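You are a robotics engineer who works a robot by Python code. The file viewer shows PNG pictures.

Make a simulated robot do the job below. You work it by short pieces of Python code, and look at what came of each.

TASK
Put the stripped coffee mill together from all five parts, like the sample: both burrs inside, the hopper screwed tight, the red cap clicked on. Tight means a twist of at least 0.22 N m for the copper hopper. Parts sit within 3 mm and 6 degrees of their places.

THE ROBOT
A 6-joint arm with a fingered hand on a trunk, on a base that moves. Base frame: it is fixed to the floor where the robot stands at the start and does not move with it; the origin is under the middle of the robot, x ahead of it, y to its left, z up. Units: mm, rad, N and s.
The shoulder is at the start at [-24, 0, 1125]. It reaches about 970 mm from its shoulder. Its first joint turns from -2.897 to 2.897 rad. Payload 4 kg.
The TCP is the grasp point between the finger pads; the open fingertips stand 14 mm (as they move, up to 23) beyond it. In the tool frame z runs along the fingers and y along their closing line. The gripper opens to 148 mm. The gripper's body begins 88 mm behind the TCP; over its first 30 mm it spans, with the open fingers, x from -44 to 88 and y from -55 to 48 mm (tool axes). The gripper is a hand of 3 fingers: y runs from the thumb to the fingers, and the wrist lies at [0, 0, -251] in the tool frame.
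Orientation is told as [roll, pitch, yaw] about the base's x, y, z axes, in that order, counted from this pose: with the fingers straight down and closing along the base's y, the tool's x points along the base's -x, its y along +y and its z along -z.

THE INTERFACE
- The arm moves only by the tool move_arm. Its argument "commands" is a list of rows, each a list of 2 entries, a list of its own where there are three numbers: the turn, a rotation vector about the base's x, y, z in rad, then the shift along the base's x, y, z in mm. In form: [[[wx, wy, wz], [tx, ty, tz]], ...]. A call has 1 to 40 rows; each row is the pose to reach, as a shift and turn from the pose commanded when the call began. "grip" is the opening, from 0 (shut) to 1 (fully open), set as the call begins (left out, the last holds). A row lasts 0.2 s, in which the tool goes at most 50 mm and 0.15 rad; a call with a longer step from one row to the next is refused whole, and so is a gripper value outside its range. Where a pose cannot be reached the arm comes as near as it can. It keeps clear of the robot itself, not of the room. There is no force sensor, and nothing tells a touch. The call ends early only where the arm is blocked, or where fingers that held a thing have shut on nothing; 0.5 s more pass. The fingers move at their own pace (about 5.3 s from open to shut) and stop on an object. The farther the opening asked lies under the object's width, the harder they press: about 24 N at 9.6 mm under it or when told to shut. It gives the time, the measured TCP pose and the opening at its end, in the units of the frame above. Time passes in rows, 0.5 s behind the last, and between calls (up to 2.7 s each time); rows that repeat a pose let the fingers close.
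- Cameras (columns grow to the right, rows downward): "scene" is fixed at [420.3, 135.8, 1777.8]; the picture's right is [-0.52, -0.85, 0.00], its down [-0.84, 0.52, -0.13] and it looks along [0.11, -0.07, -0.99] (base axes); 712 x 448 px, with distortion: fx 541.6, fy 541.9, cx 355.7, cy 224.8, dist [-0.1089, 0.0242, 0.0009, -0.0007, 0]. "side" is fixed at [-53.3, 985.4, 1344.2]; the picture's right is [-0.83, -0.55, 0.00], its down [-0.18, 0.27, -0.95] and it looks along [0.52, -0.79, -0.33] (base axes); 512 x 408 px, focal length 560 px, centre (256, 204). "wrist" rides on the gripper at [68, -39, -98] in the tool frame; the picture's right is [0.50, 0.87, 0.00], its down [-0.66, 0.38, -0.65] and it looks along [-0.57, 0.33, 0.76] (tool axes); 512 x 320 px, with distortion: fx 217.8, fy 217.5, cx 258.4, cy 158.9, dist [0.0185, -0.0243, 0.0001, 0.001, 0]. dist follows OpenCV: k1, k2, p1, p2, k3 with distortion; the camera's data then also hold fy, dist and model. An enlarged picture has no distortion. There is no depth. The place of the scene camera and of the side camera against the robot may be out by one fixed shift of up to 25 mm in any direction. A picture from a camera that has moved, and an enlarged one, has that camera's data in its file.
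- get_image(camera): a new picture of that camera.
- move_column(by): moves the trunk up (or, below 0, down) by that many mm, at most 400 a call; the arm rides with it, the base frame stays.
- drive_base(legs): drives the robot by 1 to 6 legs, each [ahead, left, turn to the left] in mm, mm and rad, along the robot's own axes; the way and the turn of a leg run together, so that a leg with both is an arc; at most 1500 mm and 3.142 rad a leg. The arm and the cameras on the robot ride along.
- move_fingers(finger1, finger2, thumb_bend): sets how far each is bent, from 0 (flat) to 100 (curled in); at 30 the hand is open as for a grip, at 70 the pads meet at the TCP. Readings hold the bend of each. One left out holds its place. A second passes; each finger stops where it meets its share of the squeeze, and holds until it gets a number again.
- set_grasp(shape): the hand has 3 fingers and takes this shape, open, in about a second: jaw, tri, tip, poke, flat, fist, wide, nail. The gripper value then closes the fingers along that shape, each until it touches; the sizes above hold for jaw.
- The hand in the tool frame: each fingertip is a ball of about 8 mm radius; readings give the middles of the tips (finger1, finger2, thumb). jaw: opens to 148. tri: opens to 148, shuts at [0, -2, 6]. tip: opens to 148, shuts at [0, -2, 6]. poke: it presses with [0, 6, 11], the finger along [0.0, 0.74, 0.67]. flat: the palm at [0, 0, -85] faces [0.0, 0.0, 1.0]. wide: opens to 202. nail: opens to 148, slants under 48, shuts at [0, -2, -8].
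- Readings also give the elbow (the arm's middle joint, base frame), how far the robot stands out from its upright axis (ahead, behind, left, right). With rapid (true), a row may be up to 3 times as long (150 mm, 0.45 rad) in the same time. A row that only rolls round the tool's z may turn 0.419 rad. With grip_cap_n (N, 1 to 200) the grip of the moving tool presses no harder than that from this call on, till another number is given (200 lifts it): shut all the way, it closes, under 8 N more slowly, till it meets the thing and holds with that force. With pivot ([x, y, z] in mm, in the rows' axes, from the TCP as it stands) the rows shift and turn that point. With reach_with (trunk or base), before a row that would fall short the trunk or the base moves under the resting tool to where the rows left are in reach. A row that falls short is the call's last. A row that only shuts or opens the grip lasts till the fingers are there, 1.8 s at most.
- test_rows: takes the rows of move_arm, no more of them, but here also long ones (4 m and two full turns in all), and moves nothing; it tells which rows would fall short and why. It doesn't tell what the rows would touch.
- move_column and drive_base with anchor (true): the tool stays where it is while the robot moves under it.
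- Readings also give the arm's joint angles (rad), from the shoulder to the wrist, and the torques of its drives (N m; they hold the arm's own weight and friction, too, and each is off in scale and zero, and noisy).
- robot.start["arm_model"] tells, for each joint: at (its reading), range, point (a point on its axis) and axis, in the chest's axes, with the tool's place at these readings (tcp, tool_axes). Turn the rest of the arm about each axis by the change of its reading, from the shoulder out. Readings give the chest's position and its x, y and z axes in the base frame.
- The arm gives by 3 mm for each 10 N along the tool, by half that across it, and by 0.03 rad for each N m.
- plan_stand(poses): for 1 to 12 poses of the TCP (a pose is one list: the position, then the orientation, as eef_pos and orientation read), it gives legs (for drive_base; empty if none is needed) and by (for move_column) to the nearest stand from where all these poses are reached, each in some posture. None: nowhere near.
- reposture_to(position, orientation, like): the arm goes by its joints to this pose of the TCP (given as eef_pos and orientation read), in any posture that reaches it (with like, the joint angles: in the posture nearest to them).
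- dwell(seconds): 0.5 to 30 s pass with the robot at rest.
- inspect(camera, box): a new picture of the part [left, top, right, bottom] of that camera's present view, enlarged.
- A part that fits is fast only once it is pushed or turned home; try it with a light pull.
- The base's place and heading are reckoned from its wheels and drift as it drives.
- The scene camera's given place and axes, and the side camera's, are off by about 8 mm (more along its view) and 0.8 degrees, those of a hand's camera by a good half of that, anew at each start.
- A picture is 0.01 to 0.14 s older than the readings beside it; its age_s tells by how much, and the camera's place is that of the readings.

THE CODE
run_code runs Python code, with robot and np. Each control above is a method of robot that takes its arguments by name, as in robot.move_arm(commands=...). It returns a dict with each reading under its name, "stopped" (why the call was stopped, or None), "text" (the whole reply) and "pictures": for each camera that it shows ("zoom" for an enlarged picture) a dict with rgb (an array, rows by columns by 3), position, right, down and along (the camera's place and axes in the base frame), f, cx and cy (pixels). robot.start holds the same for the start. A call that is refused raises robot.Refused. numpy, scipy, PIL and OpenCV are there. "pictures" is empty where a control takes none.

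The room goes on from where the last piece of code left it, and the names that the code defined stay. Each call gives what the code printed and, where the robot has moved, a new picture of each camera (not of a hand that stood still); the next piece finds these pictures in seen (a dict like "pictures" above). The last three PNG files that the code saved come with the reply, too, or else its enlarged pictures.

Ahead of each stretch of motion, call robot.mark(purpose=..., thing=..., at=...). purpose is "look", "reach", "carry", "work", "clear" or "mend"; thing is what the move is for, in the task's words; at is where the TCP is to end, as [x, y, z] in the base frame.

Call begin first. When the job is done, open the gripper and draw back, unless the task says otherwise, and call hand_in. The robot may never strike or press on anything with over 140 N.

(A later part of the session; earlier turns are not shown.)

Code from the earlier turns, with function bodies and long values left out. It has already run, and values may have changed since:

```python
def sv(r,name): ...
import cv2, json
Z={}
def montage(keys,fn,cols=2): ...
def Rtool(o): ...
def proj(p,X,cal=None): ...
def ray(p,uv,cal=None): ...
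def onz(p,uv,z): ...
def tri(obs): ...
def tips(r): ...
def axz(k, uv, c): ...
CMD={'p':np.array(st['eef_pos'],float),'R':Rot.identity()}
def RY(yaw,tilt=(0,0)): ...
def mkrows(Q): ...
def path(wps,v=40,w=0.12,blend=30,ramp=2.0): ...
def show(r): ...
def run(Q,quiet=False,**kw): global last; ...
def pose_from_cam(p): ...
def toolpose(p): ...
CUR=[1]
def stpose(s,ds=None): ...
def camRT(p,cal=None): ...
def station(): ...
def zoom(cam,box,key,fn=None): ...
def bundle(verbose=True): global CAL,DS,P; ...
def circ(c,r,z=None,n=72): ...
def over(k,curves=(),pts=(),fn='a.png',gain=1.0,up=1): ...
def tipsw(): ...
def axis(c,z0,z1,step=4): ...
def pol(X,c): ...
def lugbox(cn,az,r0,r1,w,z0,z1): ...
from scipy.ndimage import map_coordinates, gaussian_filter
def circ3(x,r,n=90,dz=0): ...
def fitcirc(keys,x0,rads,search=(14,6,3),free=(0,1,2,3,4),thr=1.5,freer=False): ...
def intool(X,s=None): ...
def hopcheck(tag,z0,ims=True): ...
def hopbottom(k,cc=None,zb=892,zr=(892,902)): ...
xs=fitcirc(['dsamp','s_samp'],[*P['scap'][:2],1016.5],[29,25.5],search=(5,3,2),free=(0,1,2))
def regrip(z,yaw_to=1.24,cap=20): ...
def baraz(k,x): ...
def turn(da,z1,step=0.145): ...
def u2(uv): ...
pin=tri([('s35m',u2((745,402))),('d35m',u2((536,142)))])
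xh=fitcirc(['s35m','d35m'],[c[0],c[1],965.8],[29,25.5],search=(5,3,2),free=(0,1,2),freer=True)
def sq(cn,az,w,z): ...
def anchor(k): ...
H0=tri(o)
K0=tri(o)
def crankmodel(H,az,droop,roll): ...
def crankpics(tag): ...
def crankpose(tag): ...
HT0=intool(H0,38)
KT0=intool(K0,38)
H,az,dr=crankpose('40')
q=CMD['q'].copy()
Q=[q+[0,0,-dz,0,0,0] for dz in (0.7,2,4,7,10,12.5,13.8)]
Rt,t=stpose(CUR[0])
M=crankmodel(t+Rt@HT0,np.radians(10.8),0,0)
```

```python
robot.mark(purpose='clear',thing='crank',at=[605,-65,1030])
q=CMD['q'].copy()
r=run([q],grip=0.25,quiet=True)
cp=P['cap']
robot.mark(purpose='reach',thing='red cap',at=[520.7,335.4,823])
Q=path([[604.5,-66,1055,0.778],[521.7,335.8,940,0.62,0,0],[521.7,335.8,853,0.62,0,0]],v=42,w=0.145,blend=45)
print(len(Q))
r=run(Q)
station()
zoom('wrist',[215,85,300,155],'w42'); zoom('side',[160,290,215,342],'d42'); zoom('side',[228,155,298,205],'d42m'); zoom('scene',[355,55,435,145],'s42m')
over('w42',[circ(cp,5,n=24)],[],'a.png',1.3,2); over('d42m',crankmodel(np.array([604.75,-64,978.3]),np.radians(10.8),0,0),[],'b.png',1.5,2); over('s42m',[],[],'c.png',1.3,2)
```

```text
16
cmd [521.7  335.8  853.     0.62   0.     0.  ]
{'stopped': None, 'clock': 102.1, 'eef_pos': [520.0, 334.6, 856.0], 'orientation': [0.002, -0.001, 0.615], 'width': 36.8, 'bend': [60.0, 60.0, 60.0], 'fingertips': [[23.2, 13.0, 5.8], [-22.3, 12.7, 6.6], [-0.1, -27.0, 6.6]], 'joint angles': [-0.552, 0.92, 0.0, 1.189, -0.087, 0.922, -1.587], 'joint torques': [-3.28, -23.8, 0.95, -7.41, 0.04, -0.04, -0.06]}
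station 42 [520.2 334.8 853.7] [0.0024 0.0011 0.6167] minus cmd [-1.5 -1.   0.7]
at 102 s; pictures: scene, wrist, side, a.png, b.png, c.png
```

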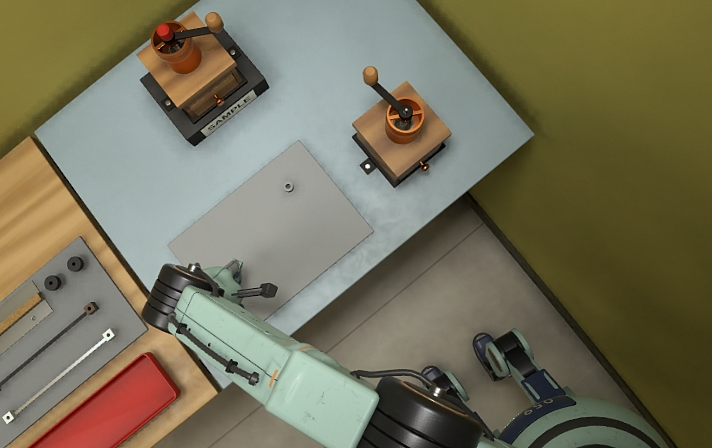

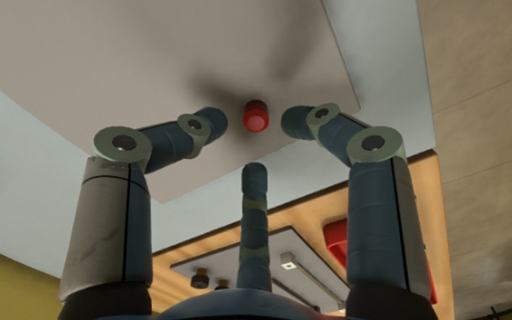

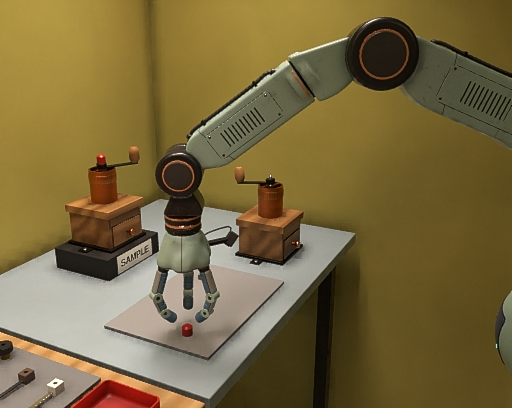

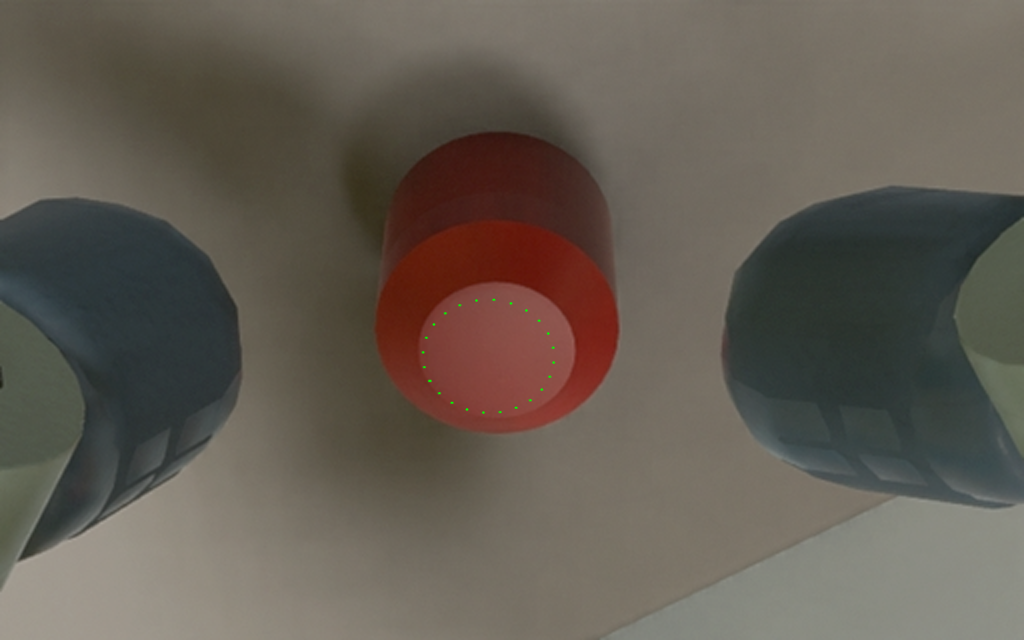

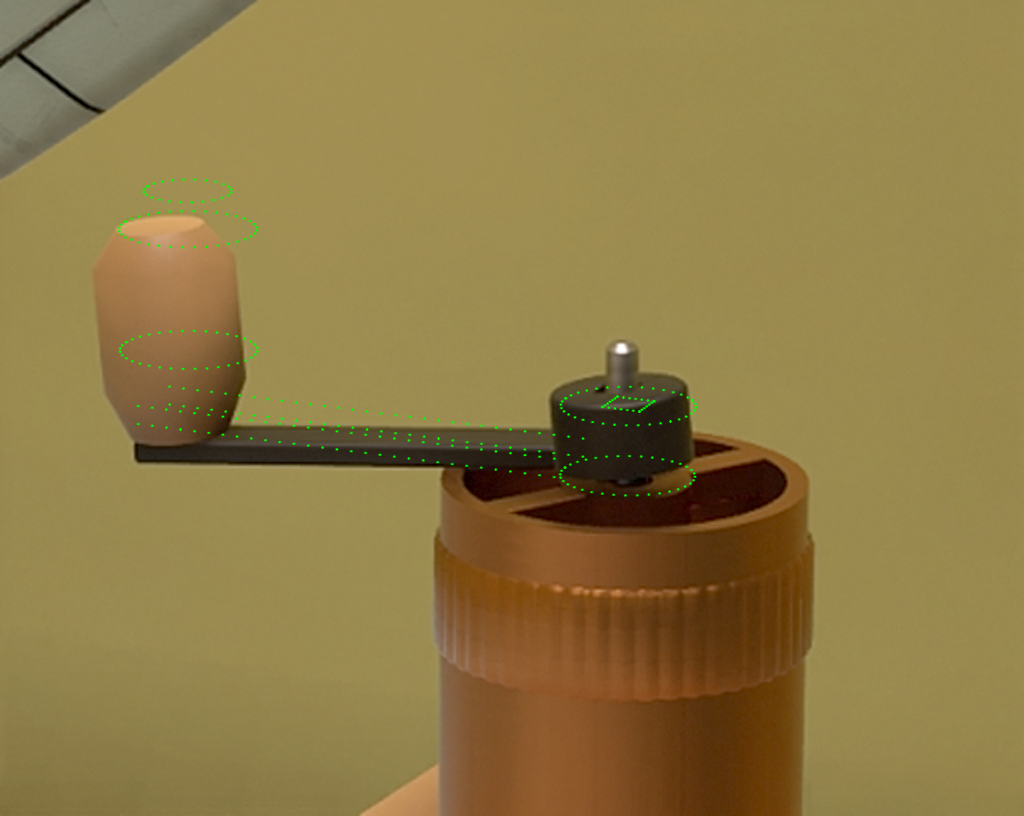

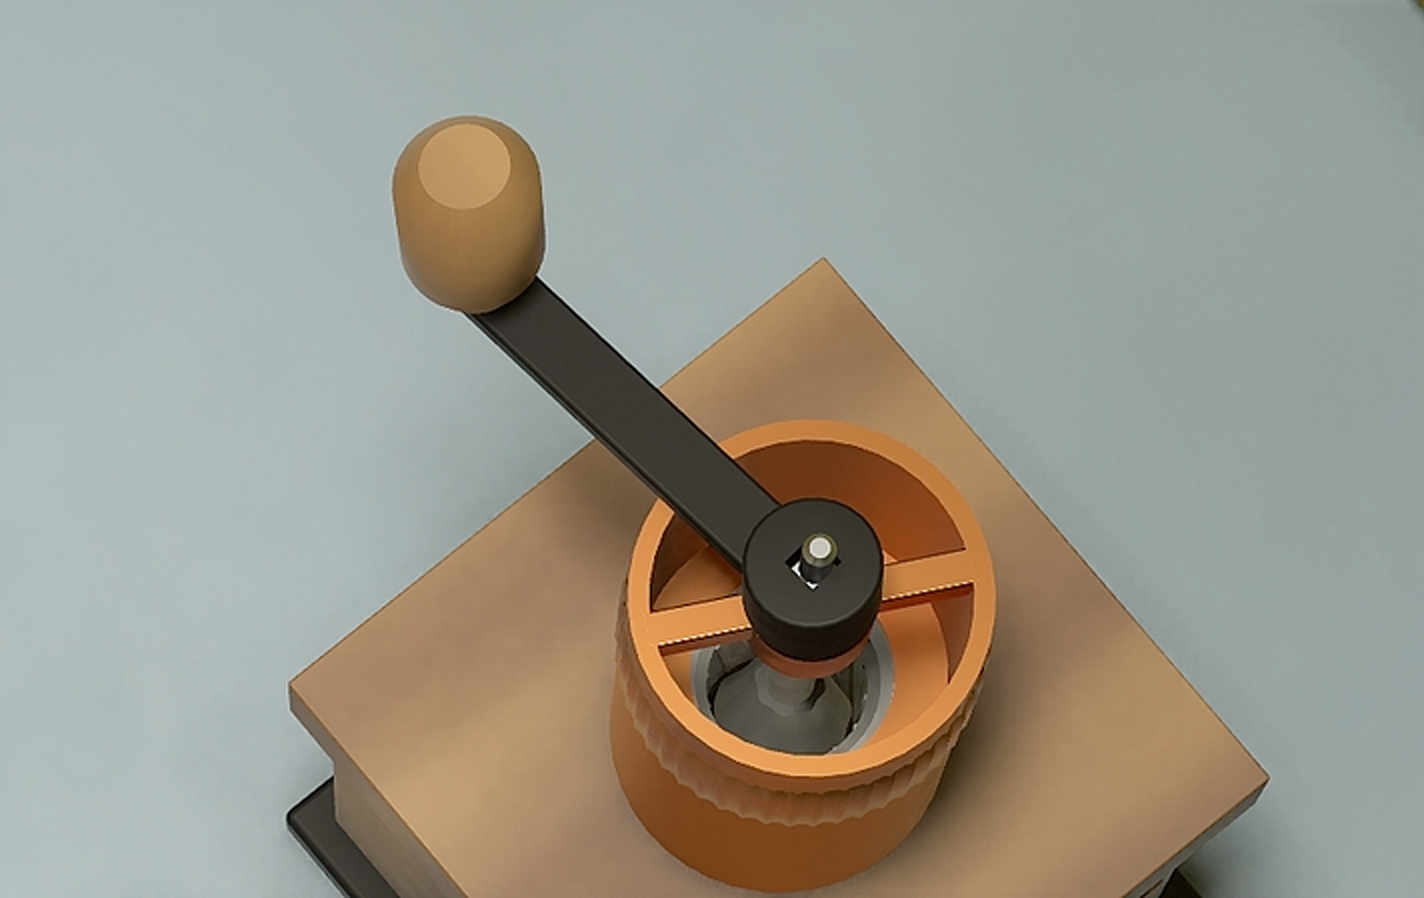

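```python
Rt,t=stpose(CUR[0])
X=onz('w42',u2((497,349)),825.7); d=X-t; print(d)
pin2=tri([('s42m',u2((819,548))),('d42m',u2((622,342)))]); print('pin',pin2)
K=tri([('s42m',u2((464,166))),('d42m',u2((161,226)))]); H=tri([('s42m',u2((813,564))),('d42m',u2((619,391)))]); print(H,K,pol(K,H),np.degrees(np.arctan2(26.3,75.8)-np.arctan2((K-H)[2],np.hypot(*(K-H)[:2]))))
q=CMD['q'].copy(); q[:2]+=d[:2]; q[2]=822.5
r=run(path([q],v=10,ramp=1.5),grip=0.21,quiet=True)
station(); Rt,t=stpose(CUR[0])
zoom('wrist',[215,105,300,175],'w43'); zoom('side',[160,295,215,345],'d43')
over('w43',[circ(t,5.9,825.7,n=24),circ(t,9.3,822.2,n=36)],[],'a.png',1.5,2); over('d43',[axis(cp,806,830,2)],list(tipsw())+[tipsw().mean(0)],'b.png',1.3,2)
```

```text
[ -0.42008133   0.23438723 -27.97882781]
pin [605.71914544 -63.68643418 988.23712394]
[605.96715169 -63.43026191 980.27635999] [682.58591644 -47.21583656 998.78015708] (78.3, 11.9) 5.841422892598212
station 43 [520.4 336.8 822.2] [ 0.0019 -0.001   0.6177] minus cmd [-0.9  0.7 -0.3]
at 103 s; pictures: scene, wrist, side, a.png, b.png
```

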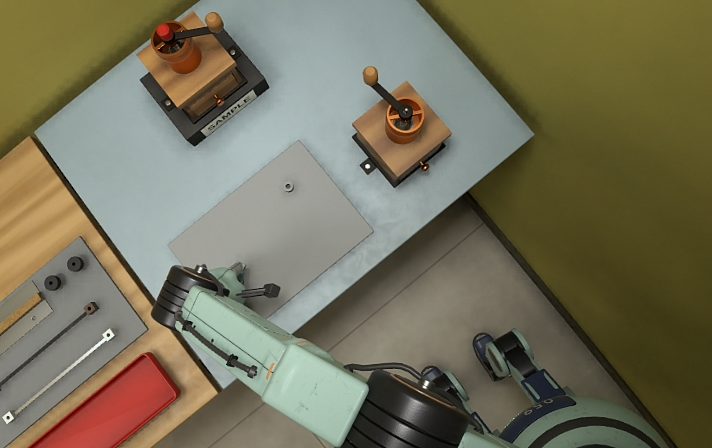

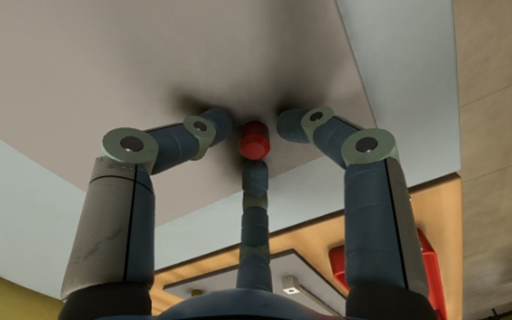

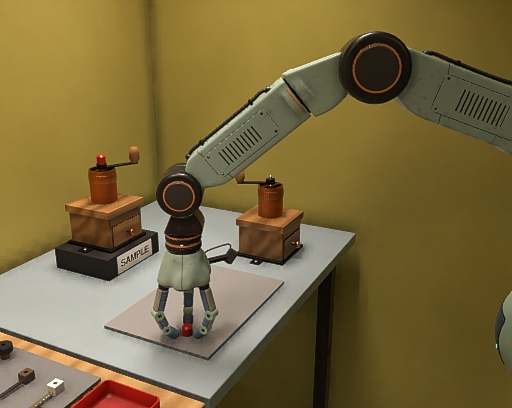

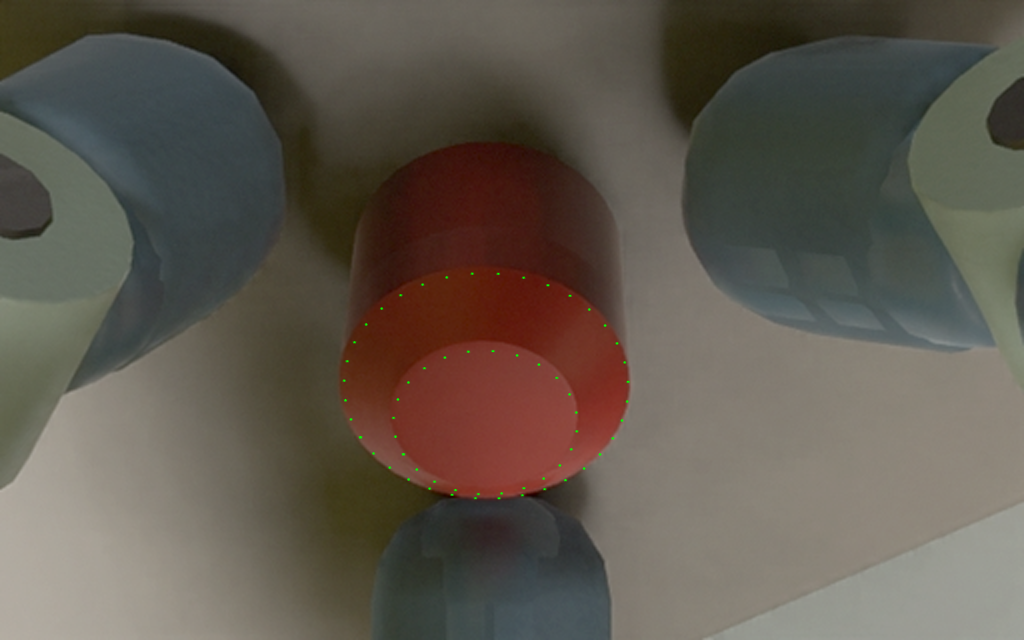

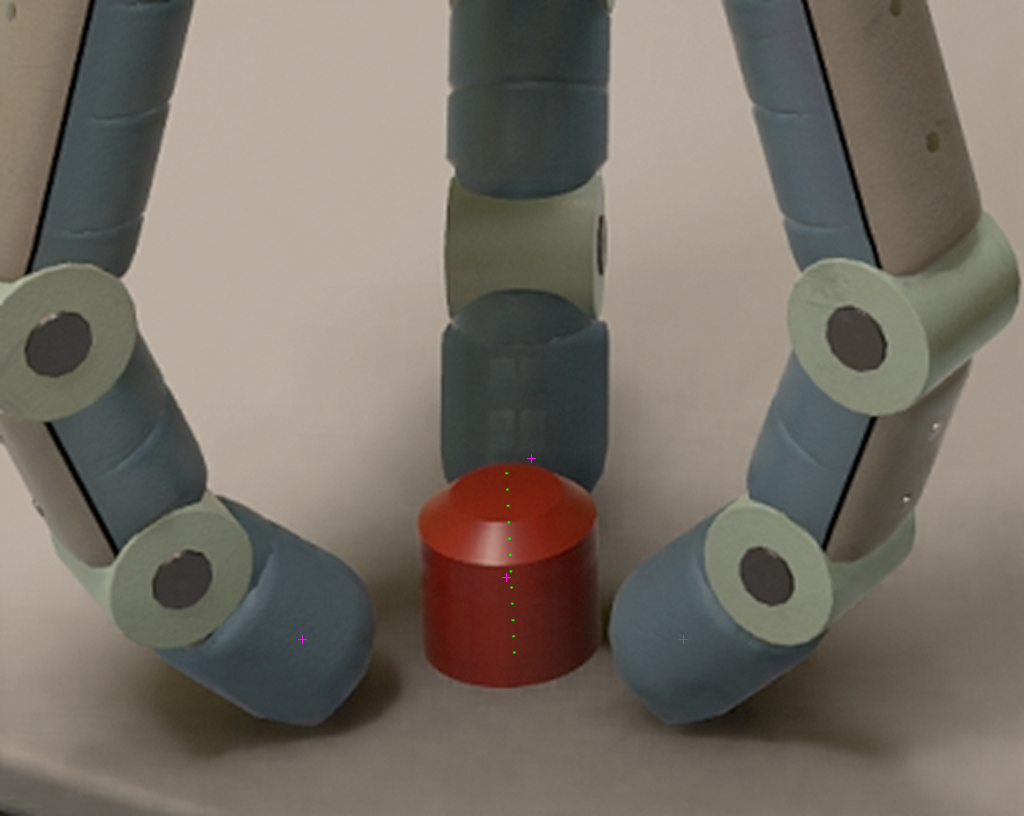

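```python
q=CMD['q'].copy(); q[:3]+=[-0.3,-0.6,0.3]
r=run([q]*2,grip=0.0,grip_cap_n=20)
assert 10<r['width']<20
robot.mark(purpose='carry',thing='red cap',at=[605.3,-63.8,996])
Q=path([[521,335.4,915,0.62],[590,50,1048,0.62],[606.2,-63.4,1048,0.62],[606.2,-63.4,1008,0.62]],v=40,w=0.145,blend=35)
print(len(Q))
r=run(Q)
station()
def cappics(tag):
    zoom('wrist',[215,105,300,175],'w%sh'%tag); zoom('wrist',[175,55,335,190],'w'+tag); zoom('side',[250,160,290,194],'d'+tag); zoom('side',[228,150,298,205],'d%sb'%tag)
    anchor('w'+tag)
cappics('44'); Rt,t=stpose(CUR[0])
over('w44h',[axis(pin2,966,1015,2)],[],'a.png',2.0,2); over('d44',[axis(pin2,966,1015,2)],[],'b.png',1.8,2)
```

```text
cmd [520.98  335.434 822.8     0.62    0.      0.   ]
{'stopped': None, 'clock': 104.7, 'eef_pos': [521.1, 335.3, 823.0], 'orientation': [-0.001, -0.001, 0.617], 'width': 13.4, 'bend': [66.0, 67.0, 67.0], 'fingertips': [[13.2, 7.6, 6.2], [-12.0, 7.3, 5.3], [0.5, -12.2, 5.6]], 'joint angles': [-0.55, 0.974, 0.0, 1.176, -0.091, 0.876, -1.583], 'joint torques': [-2.85, -24.02, 0.91, -7.33, 0.09, -0.02, -0.1]}
16
cmd [ 606.2   -63.4  1008.      0.62    0.      0.  ]
{'stopped': None, 'clock': 108.4, 'eef_pos': [605.9, -64.2, 1010.4], 'orientation': [-0.001, -0.002, 0.617], 'width': 13.5, 'bend': [66.0, 67.0, 67.0], 'fingertips': [[13.2, 7.6, 6.2], [-12.0, 7.3, 5.3], [0.5, -12.2, 5.6]], 'joint angles': [0.106, 0.682, 0.0, 1.141, 0.017, 1.185, -2.3], 'joint torques': [-0.84, -22.39, 1.01, -8.26, -0.01, -0.11, -0.07]}
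station 44 [ 604.2  -63.4 1008.5] [ 0.002  -0.0022  0.6184] minus cmd [-2.  -0.   0.5]
fit [602.69 -64.27 966.06] tilt [0. 0.] r [28.95 25.5  10.45] inl 148 / 181
true tcp [ 606.33  -63.05 1008.22] minus cmd [0.13 0.35 0.22]
at 108 s; pictures: scene, wrist, side, a.png, b.png
```

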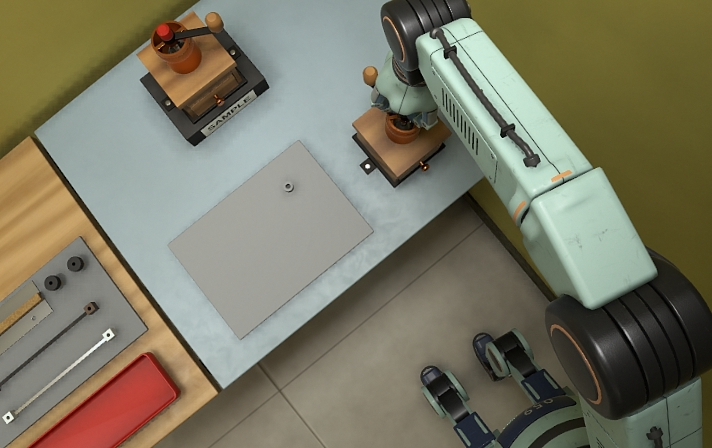

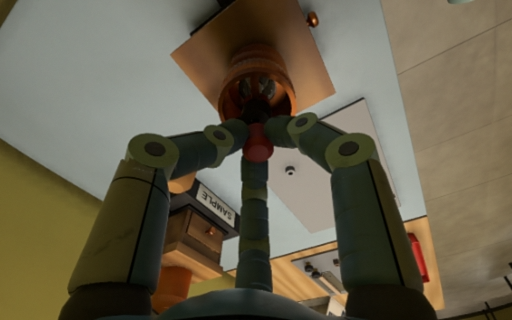

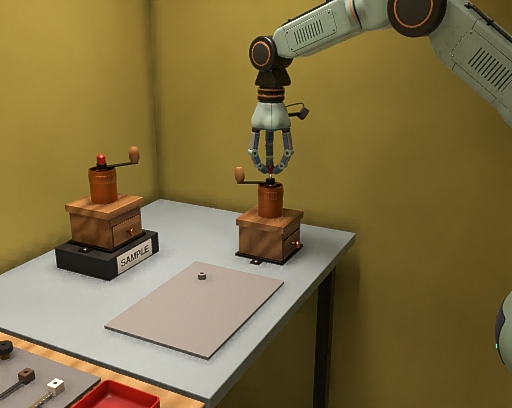

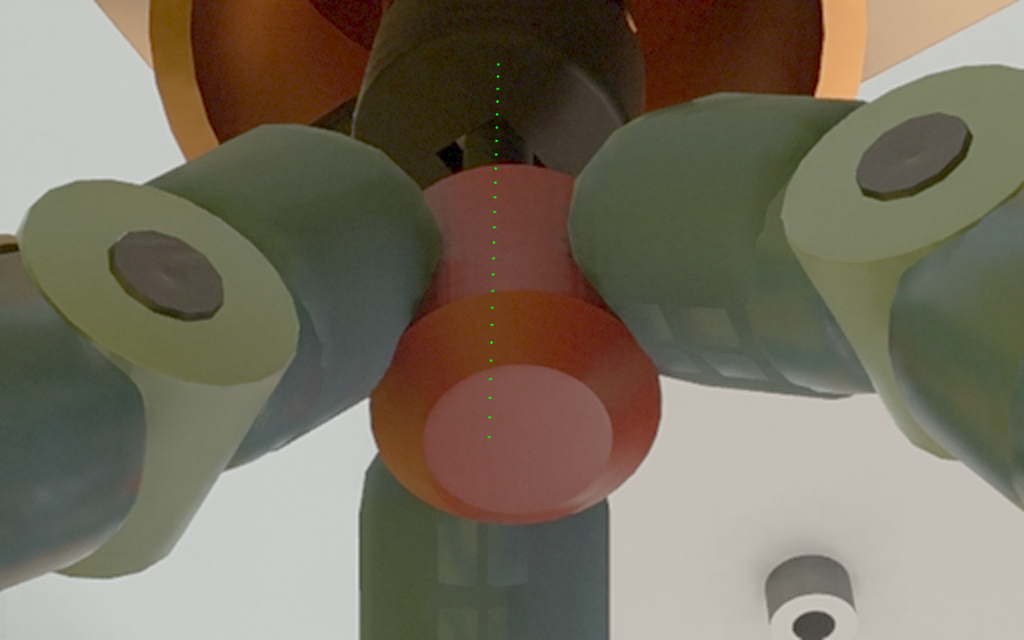

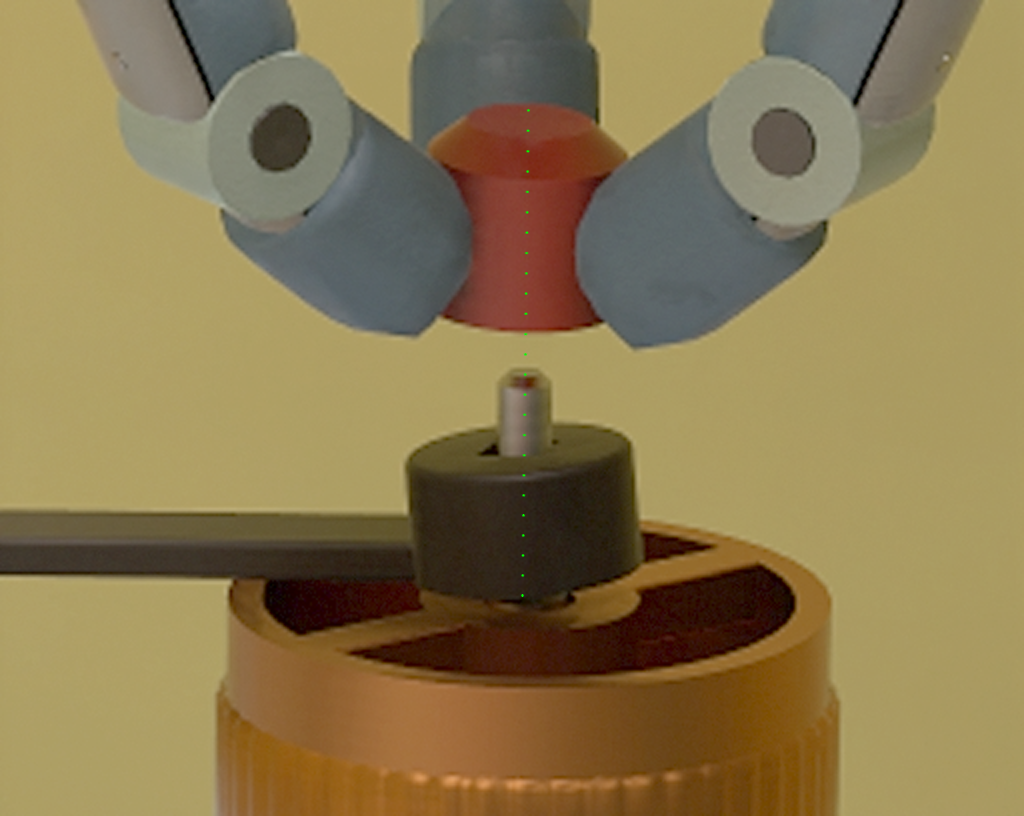

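```python
o=[('w44h',u2((518,439))),('d44',u2((530,122)))]; C0=tri(o); print(C0,[(proj(k,C0)-uv).round(1) for k,uv in o]); CT0=intool(C0)
q=CMD['q'].copy(); q[:2]+=0.85*(pin2[:2]-C0[:2]); q[2]-=4.5
r=run([q+[0,0,2,0,0,0],q])
station(); cappics('45'); Rt,t=stpose(CUR[0]); C=t+Rt@CT0; print('cap top',C,'pin',pin2)
def capmodel(C): return [circ(C,5.9,n=24),circ(C,9.3,C[2]-3.3,36),circ(C,9.3,C[2]-18,36)]
over('w45h',capmodel(C)+[axis(pin2,966,1015,2)],[],'a.png',2.0,2); over('d45',capmodel(C)+[axis(pin2,966,1015,2)],[],'b.png',1.8,2)
```

```text
[ 604.43218768  -62.16561004 1013.29885829] [array([-0.3,  0.4]), array([0.3, 0.2])]
cmd [ 607.294  -64.693 1003.5      0.62     0.       0.   ]
{'stopped': None, 'clock': 109.0, 'eef_pos': [607.2, -65.0, 1004.8], 'orientation': [-0.001, -0.002, 0.617], 'width': 13.5, 'bend': [66.0, 67.0, 67.0], 'fingertips': [[13.2, 7.6, 6.2], [-12.0, 7.3, 5.3], [0.5, -12.2, 5.6]], 'joint angles': [0.108, 0.689, 0.0, 1.141, 0.017, 1.178, -2.302], 'joint torques': [-1.13, -22.41, 1.01, -8.49, 0.02, -0.07, -0.05]}
station 45 [ 605.6  -65.3 1004.2] [ 0.0017 -0.0006  0.6166] minus cmd [-1.7 -0.6  0.7]
fit [603.74 -64.39 966.64] tilt [0. 0.] r [28.95 25.5  10.45] inl 140 / 172
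true tcp [ 606.71  -64.8  1003.32] minus cmd [-0.59 -0.1  -0.18]
cap top [ 604.81094746  -63.90921981 1008.39605613] pin [605.71914544 -63.68643418 988.23712394]
at 109 s; pictures: scene, wrist, side, a.png, b.png
```

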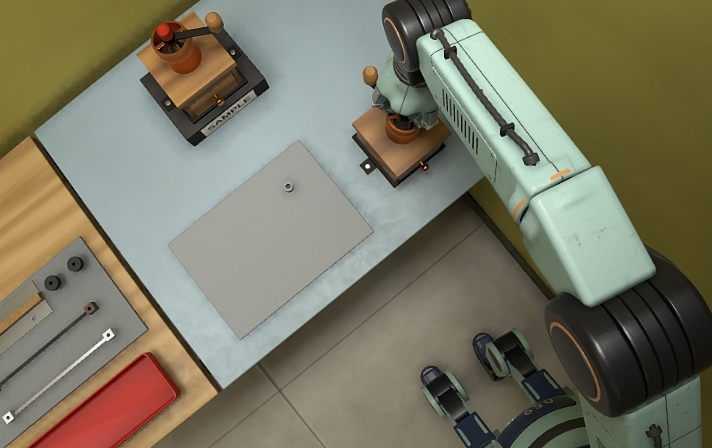

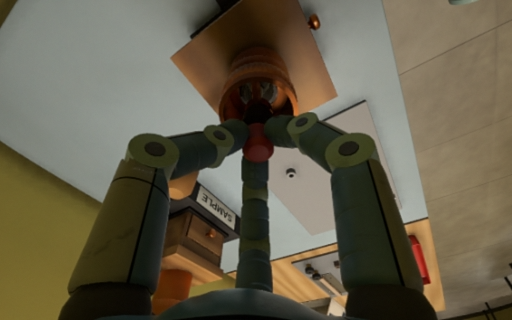

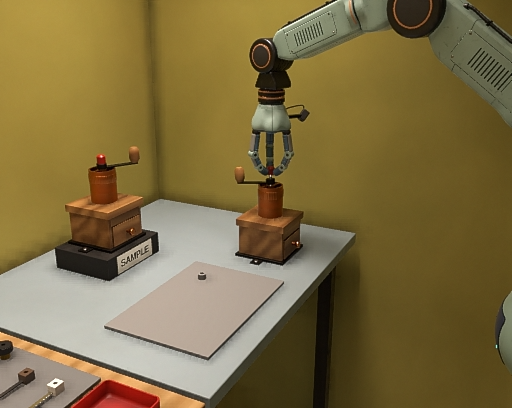

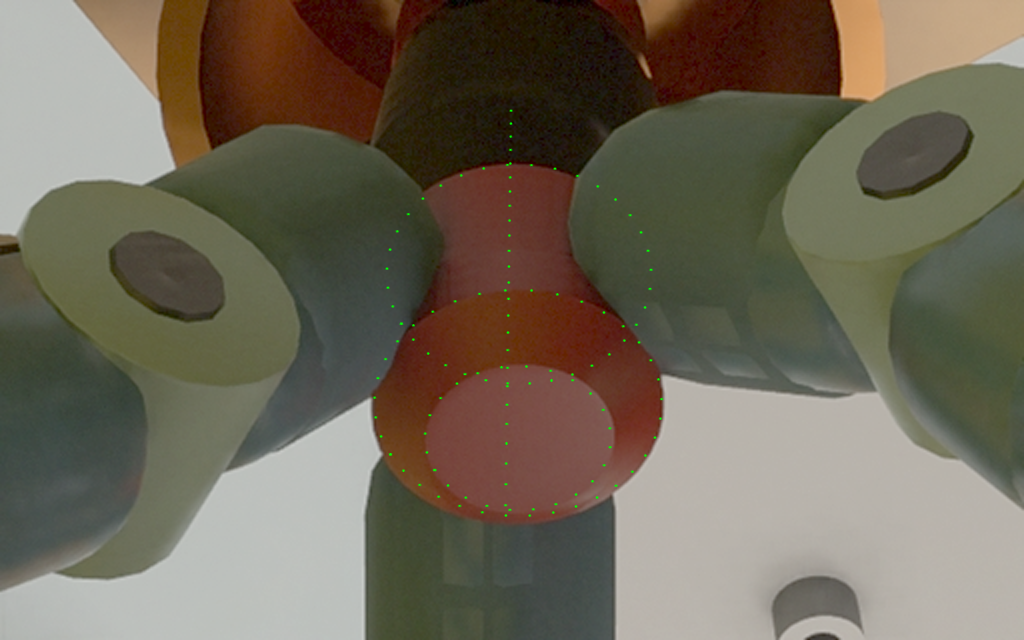

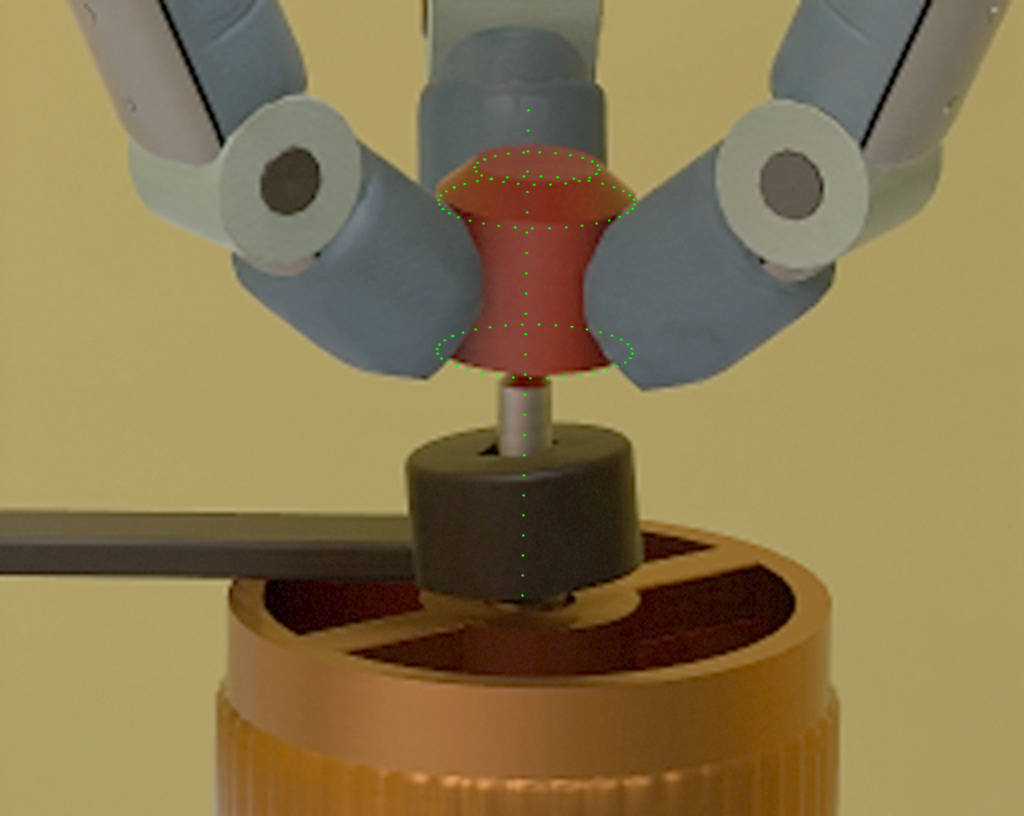

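```python
robot.mark(purpose='work',thing='red cap',at=[606.5,-64.7,991])
q=CMD['q'].copy(); q[:2]+=[0.45,0.1]
r=run([q+[0,0,-dz,0,0,0] for dz in (1,3,5.5,8,10,12,13.5)])
station(); cappics('46'); Rt,t=stpose(CUR[0]); C=t+Rt@CT0; print('cap top',C)
over('w46h',capmodel(C),[],'a.png',2.0,2); over('d46',capmodel(np.array([604.9,-63.9,996.3])),[],'b.png',1.8,2); over('d46b',crankmodel(np.array([604.75,-64,978.3]),np.radians(11.5),0,0),[],'c.png',1.5,2)
```

```text
cmd [607.744 -64.593 990.      0.62    0.      0.   ]
{'stopped': None, 'clock': 110.8, 'eef_pos': [607.2, -66.9, 993.6], 'orientation': [-0.002, -0.004, 0.617], 'width': 14.0, 'bend': [67.0, 68.0, 67.0], 'fingertips': [[13.0, 8.4, 4.8], [-12.0, 7.3, 5.3], [0.5, -12.2, 5.6]], 'joint angles': [0.108, 0.702, 0.0, 1.152, 0.017, 1.152, -2.302], 'joint torques': [-1.06, -18.94, 0.98, -6.26, 0.08, -0.03, -0.09]}
station 46 [606.4 -65.1 991.6] [-0.     -0.0015  0.6165] minus cmd [-1.4 -0.5  1.6]
fit [603.95 -63.97 965.06] tilt [0. 0.] r [28.95 25.5  10.45] inl 136 / 162
true tcp [607.28 -65.02 992.28] minus cmd [-0.46 -0.43  2.28]
cap top [605.37467122 -64.13436034 997.35579501]
at 111 s; pictures: scene, wrist, side, a.png, b.png, c.png
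```

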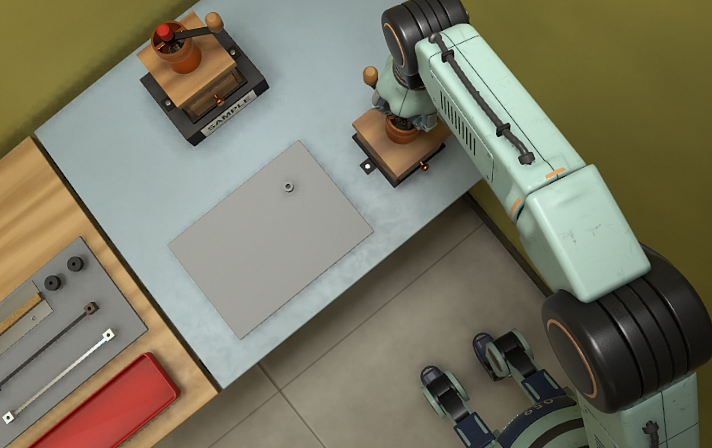

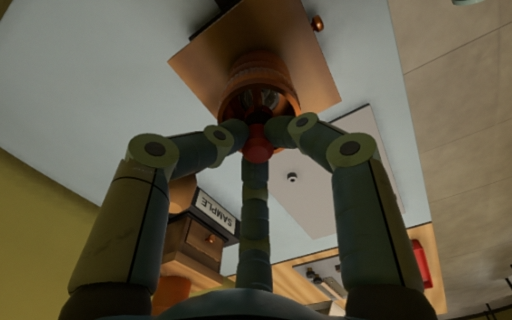

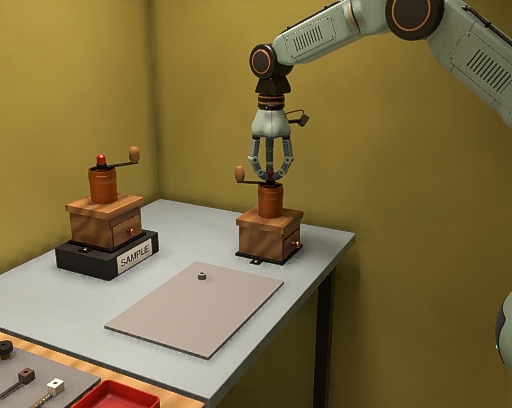

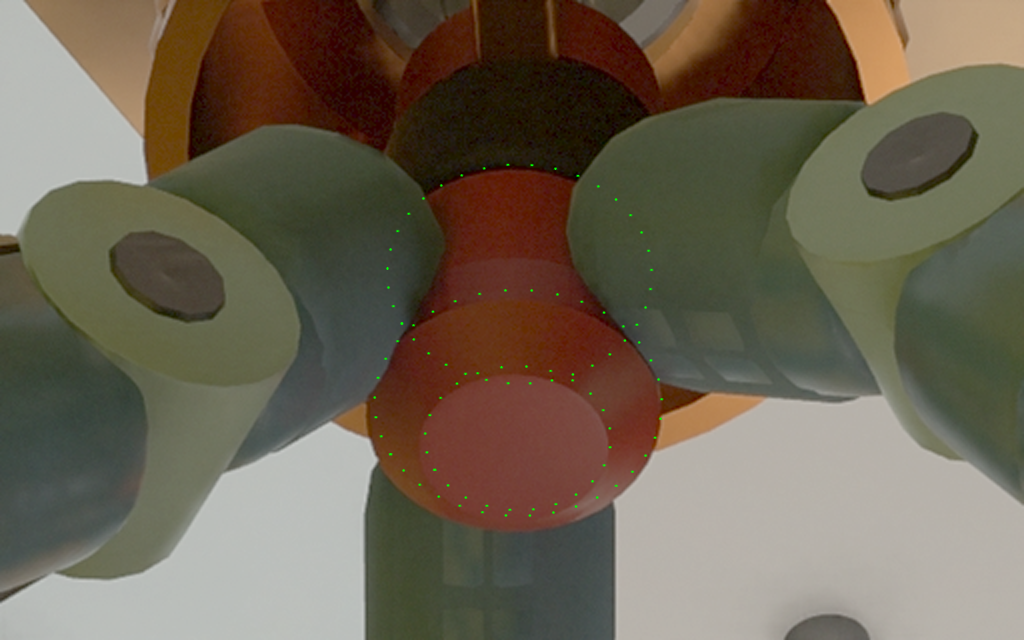

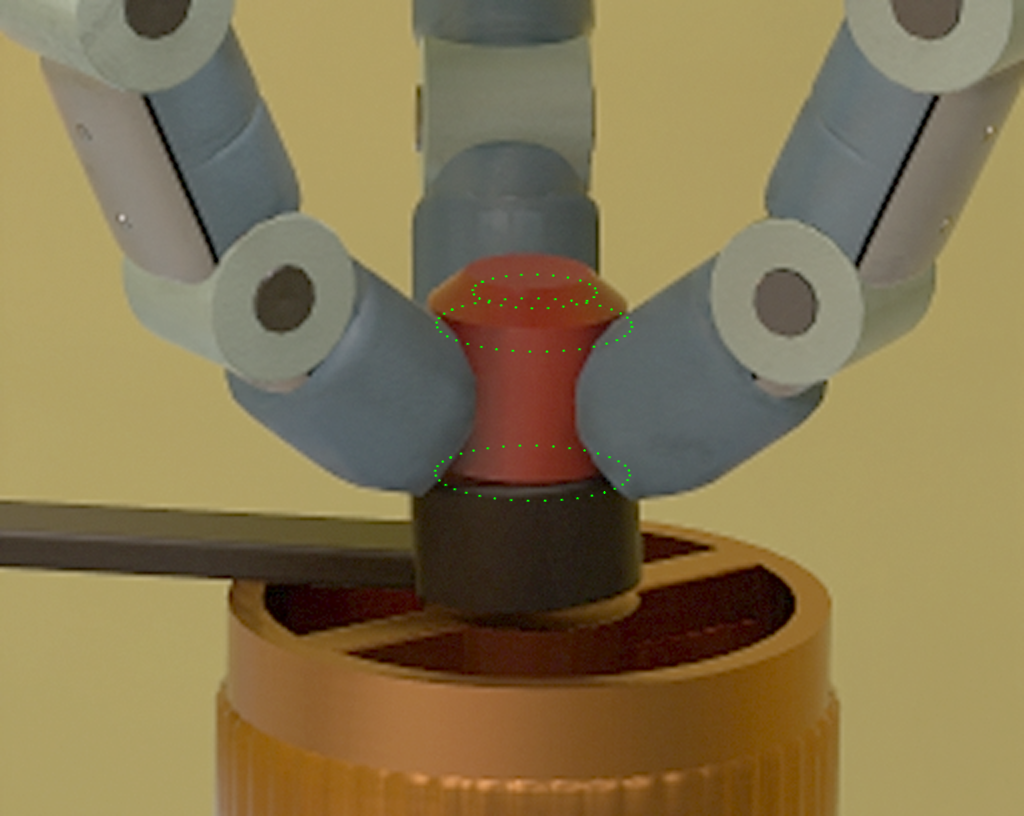

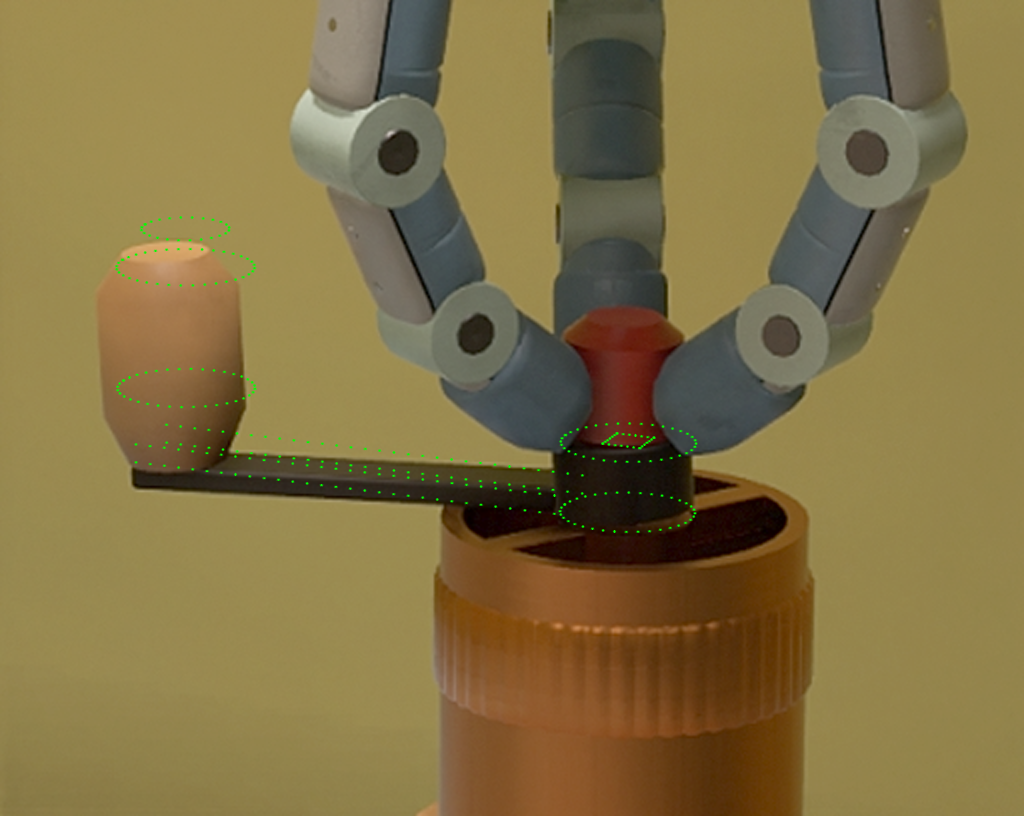

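```python
q=CMD['q'].copy(); q[:2]+=[-0.3,0.0]
r=run([q+[0,0,-dz,0,0,0] for dz in (1.5,3,4.2,5)])
station(); cappics('47'); Rt,t=stpose(CUR[0]); C=t+Rt@CT0; print('cap top',C)
over('w47h',capmodel(C),[],'a.png',2.0,2); over('d47',capmodel(np.array([604.9,-63.9,996.3])),[],'b.png',1.8,2); over('d47b',crankmodel(np.array([604.75,-64,978.3]),np.radians(11.5),0,0),[],'c.png',1.5,2)
```

```text
cmd [607.444 -64.593 985.      0.62    0.      0.   ]
{'stopped': None, 'clock': 112.1, 'eef_pos': [606.2, -66.3, 991.6], 'orientation': [-0.002, -0.005, 0.617], 'width': 14.4, 'bend': [67.0, 68.0, 67.0], 'fingertips': [[13.0, 8.4, 4.8], [-12.0, 7.3, 5.3], [0.5, -12.2, 5.6]], 'joint angles': [0.108, 0.703, 0.0, 1.155, 0.017, 1.147, -2.302], 'joint torques': [-1.19, -15.28, 0.98, -3.97, 0.07, -0.12, -0.1]}
station 47 [606.6 -66.7 990.3] [-0.0032 -0.0034  0.6172] minus cmd [-0.8 -2.1  5.3]
fit [603.49 -67.07 973.84] tilt [0. 0.] r [28.95 25.5  10.45] inl 52 / 97
true tcp [608.01 -63.53 982.21] minus cmd [ 0.56  1.06 -2.79]
cap top [606.08919168 -62.64221335 987.28234937]
at 112 s; pictures: scene, wrist, side, a.png, b.png, c.png
```

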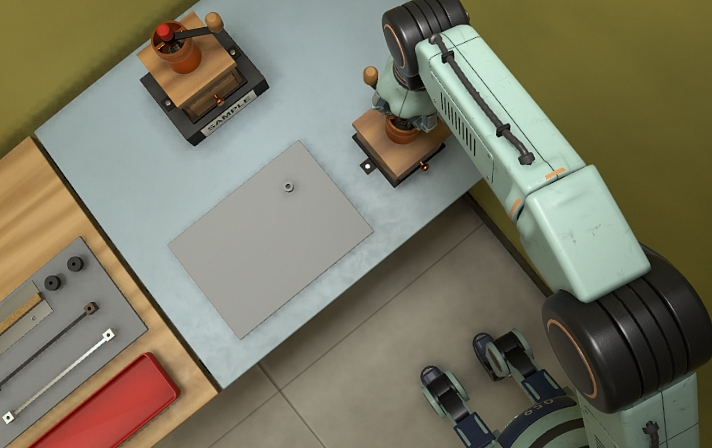

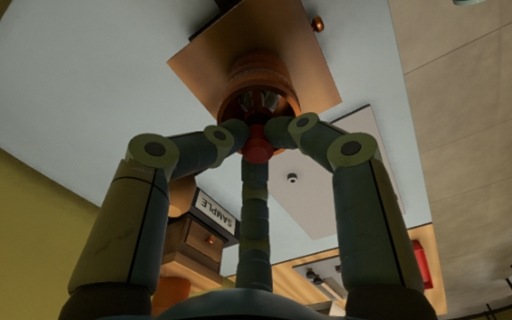

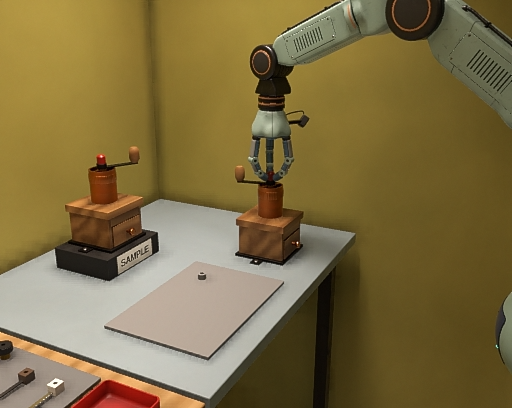

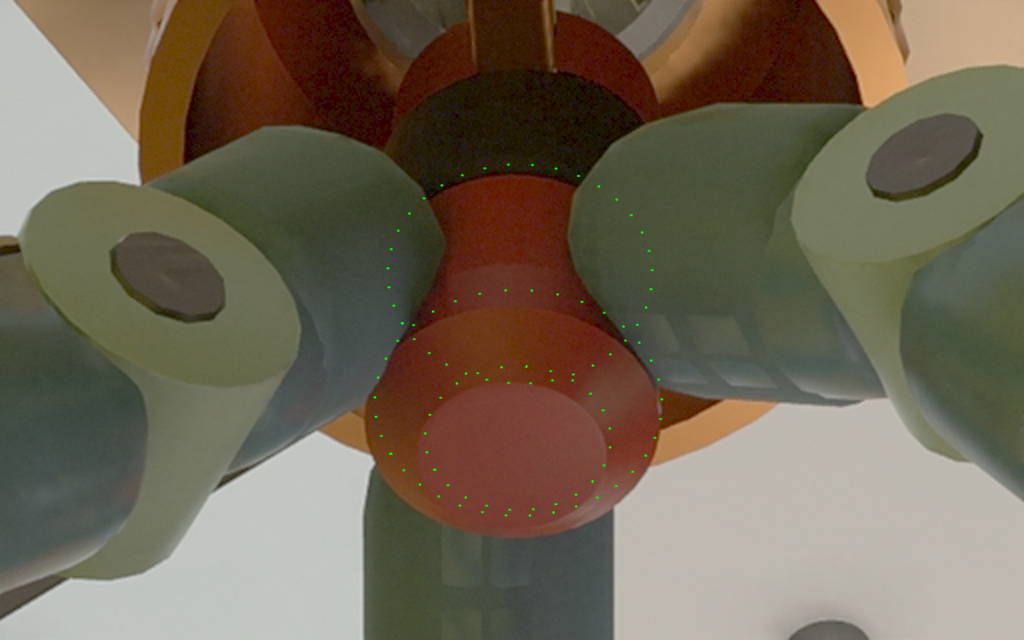

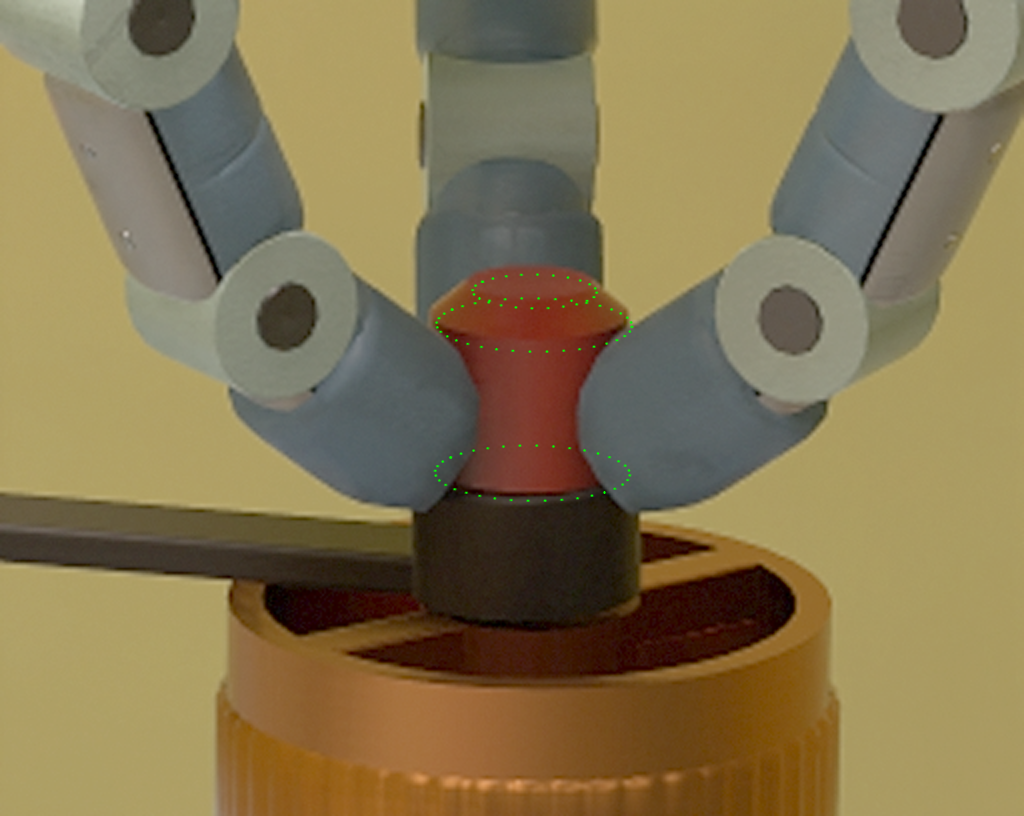

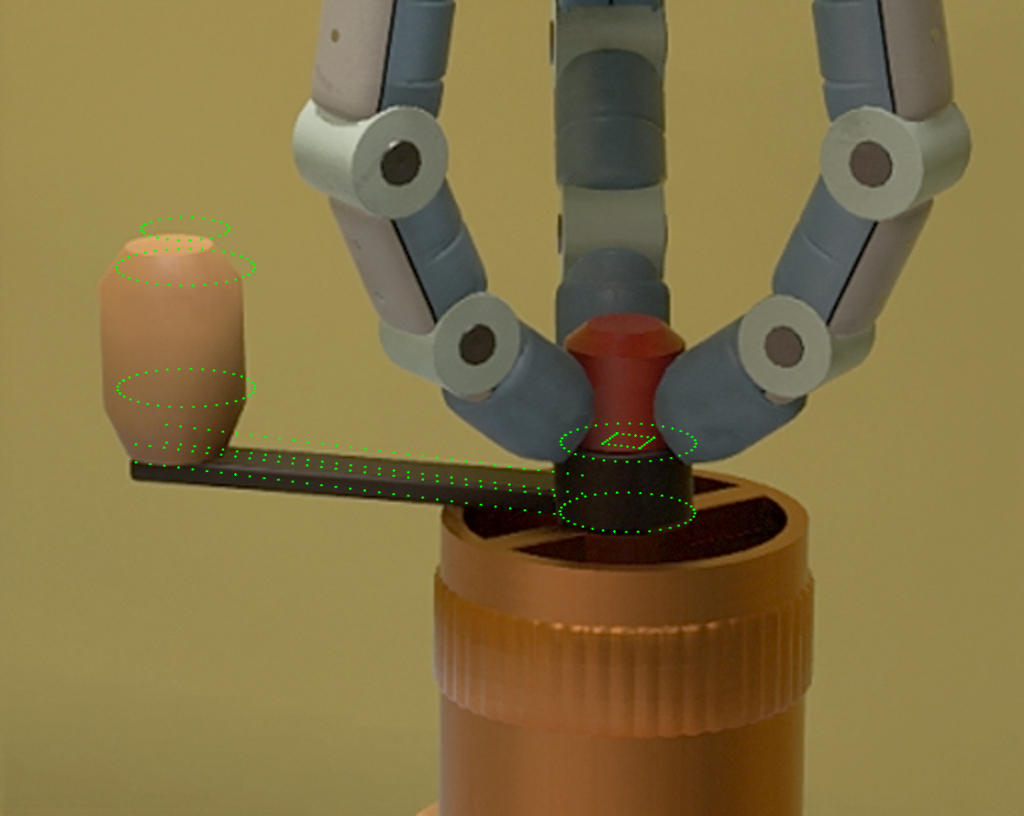

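```python
xc=fitcirc(['dsamp','s_samp'],P['scap'],[5.9],search=(4,2),free=(0,1,2)); print('sample cap top above hopper top',xc[2]-xs[2], '-> target',xh[2]+xc[2]-xs[2])
def captop(k,z0): return fitcirc([k],[605.2,-63.9,z0],[5.9],search=(4,2),free=(0,2),thr=1.0)[2]
print(captop('d46',998.2),captop('d47',997.1))
q=CMD['q'].copy()
r=run([q+[0,0,-dz,0,0,0] for dz in (1.5,3,4.2)])
station()
def cappics(tag):
    zoom('wrist',[215,105,300,175],'w%sh'%tag); zoom('side',[250,160,290,194],'d'+tag); zoom('side',[228,150,298,205],'d%sb'%tag)
    over('w%sh'%tag,[],[],'a.png',2.0,2); over('d'+tag,capmodel(np.array([604.9,-63.9,996.3])),[],'b.png',1.8,2); over('d%sb'%tag,crankmodel(np.array([604.75,-64,978.3]),np.radians(14),0,0),[],'c.png',1.5,2)
cappics('48'); print(captop('d48',996.3))
```

```text
fit [ 884.62  184.45 1047.79] tilt [0. 0.] r [5.9] inl 174 / 177
sample cap top above hopper top 30.998463106966028 -> target 996.7875878097936
fit [605.62 -63.9  998.19] tilt [0. 0.] r [5.9] inl 77 / 83
fit [605.41 -63.9  997.14] tilt [0. 0.] r [5.9] inl 84 / 86
998.185390041413 997.1364154916688
cmd [607.444 -64.593 980.8     0.62    0.      0.   ]
{'stopped': None, 'clock': 113.0, 'eef_pos': [606.4, -65.7, 991.9], 'orientation': [-0.003, -0.007, 0.619], 'width': 15.1, 'bend': [67.0, 68.0, 67.0], 'fingertips': [[13.2, 7.9, 3.8], [-12.0, 7.3, 5.3], [0.5, -12.2, 5.6]], 'joint angles': [0.108, 0.703, 0.0, 1.159, 0.017, 1.14, -2.302], 'joint torques': [-1.43, -10.93, 1.07, -1.62, 0.03, 0.01, -0.08]}
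station 48 [605.  -65.9 989.5] [-0.0032 -0.007   0.6162] minus cmd [-2.4 -1.3  8.7]
fit [605.18 -63.9  997.06] tilt [0. 0.] r [5.9] inl 76 / 82
997.0597063003983
at 113 s; pictures: scene, wrist, side, a.png, b.png, c.png
```

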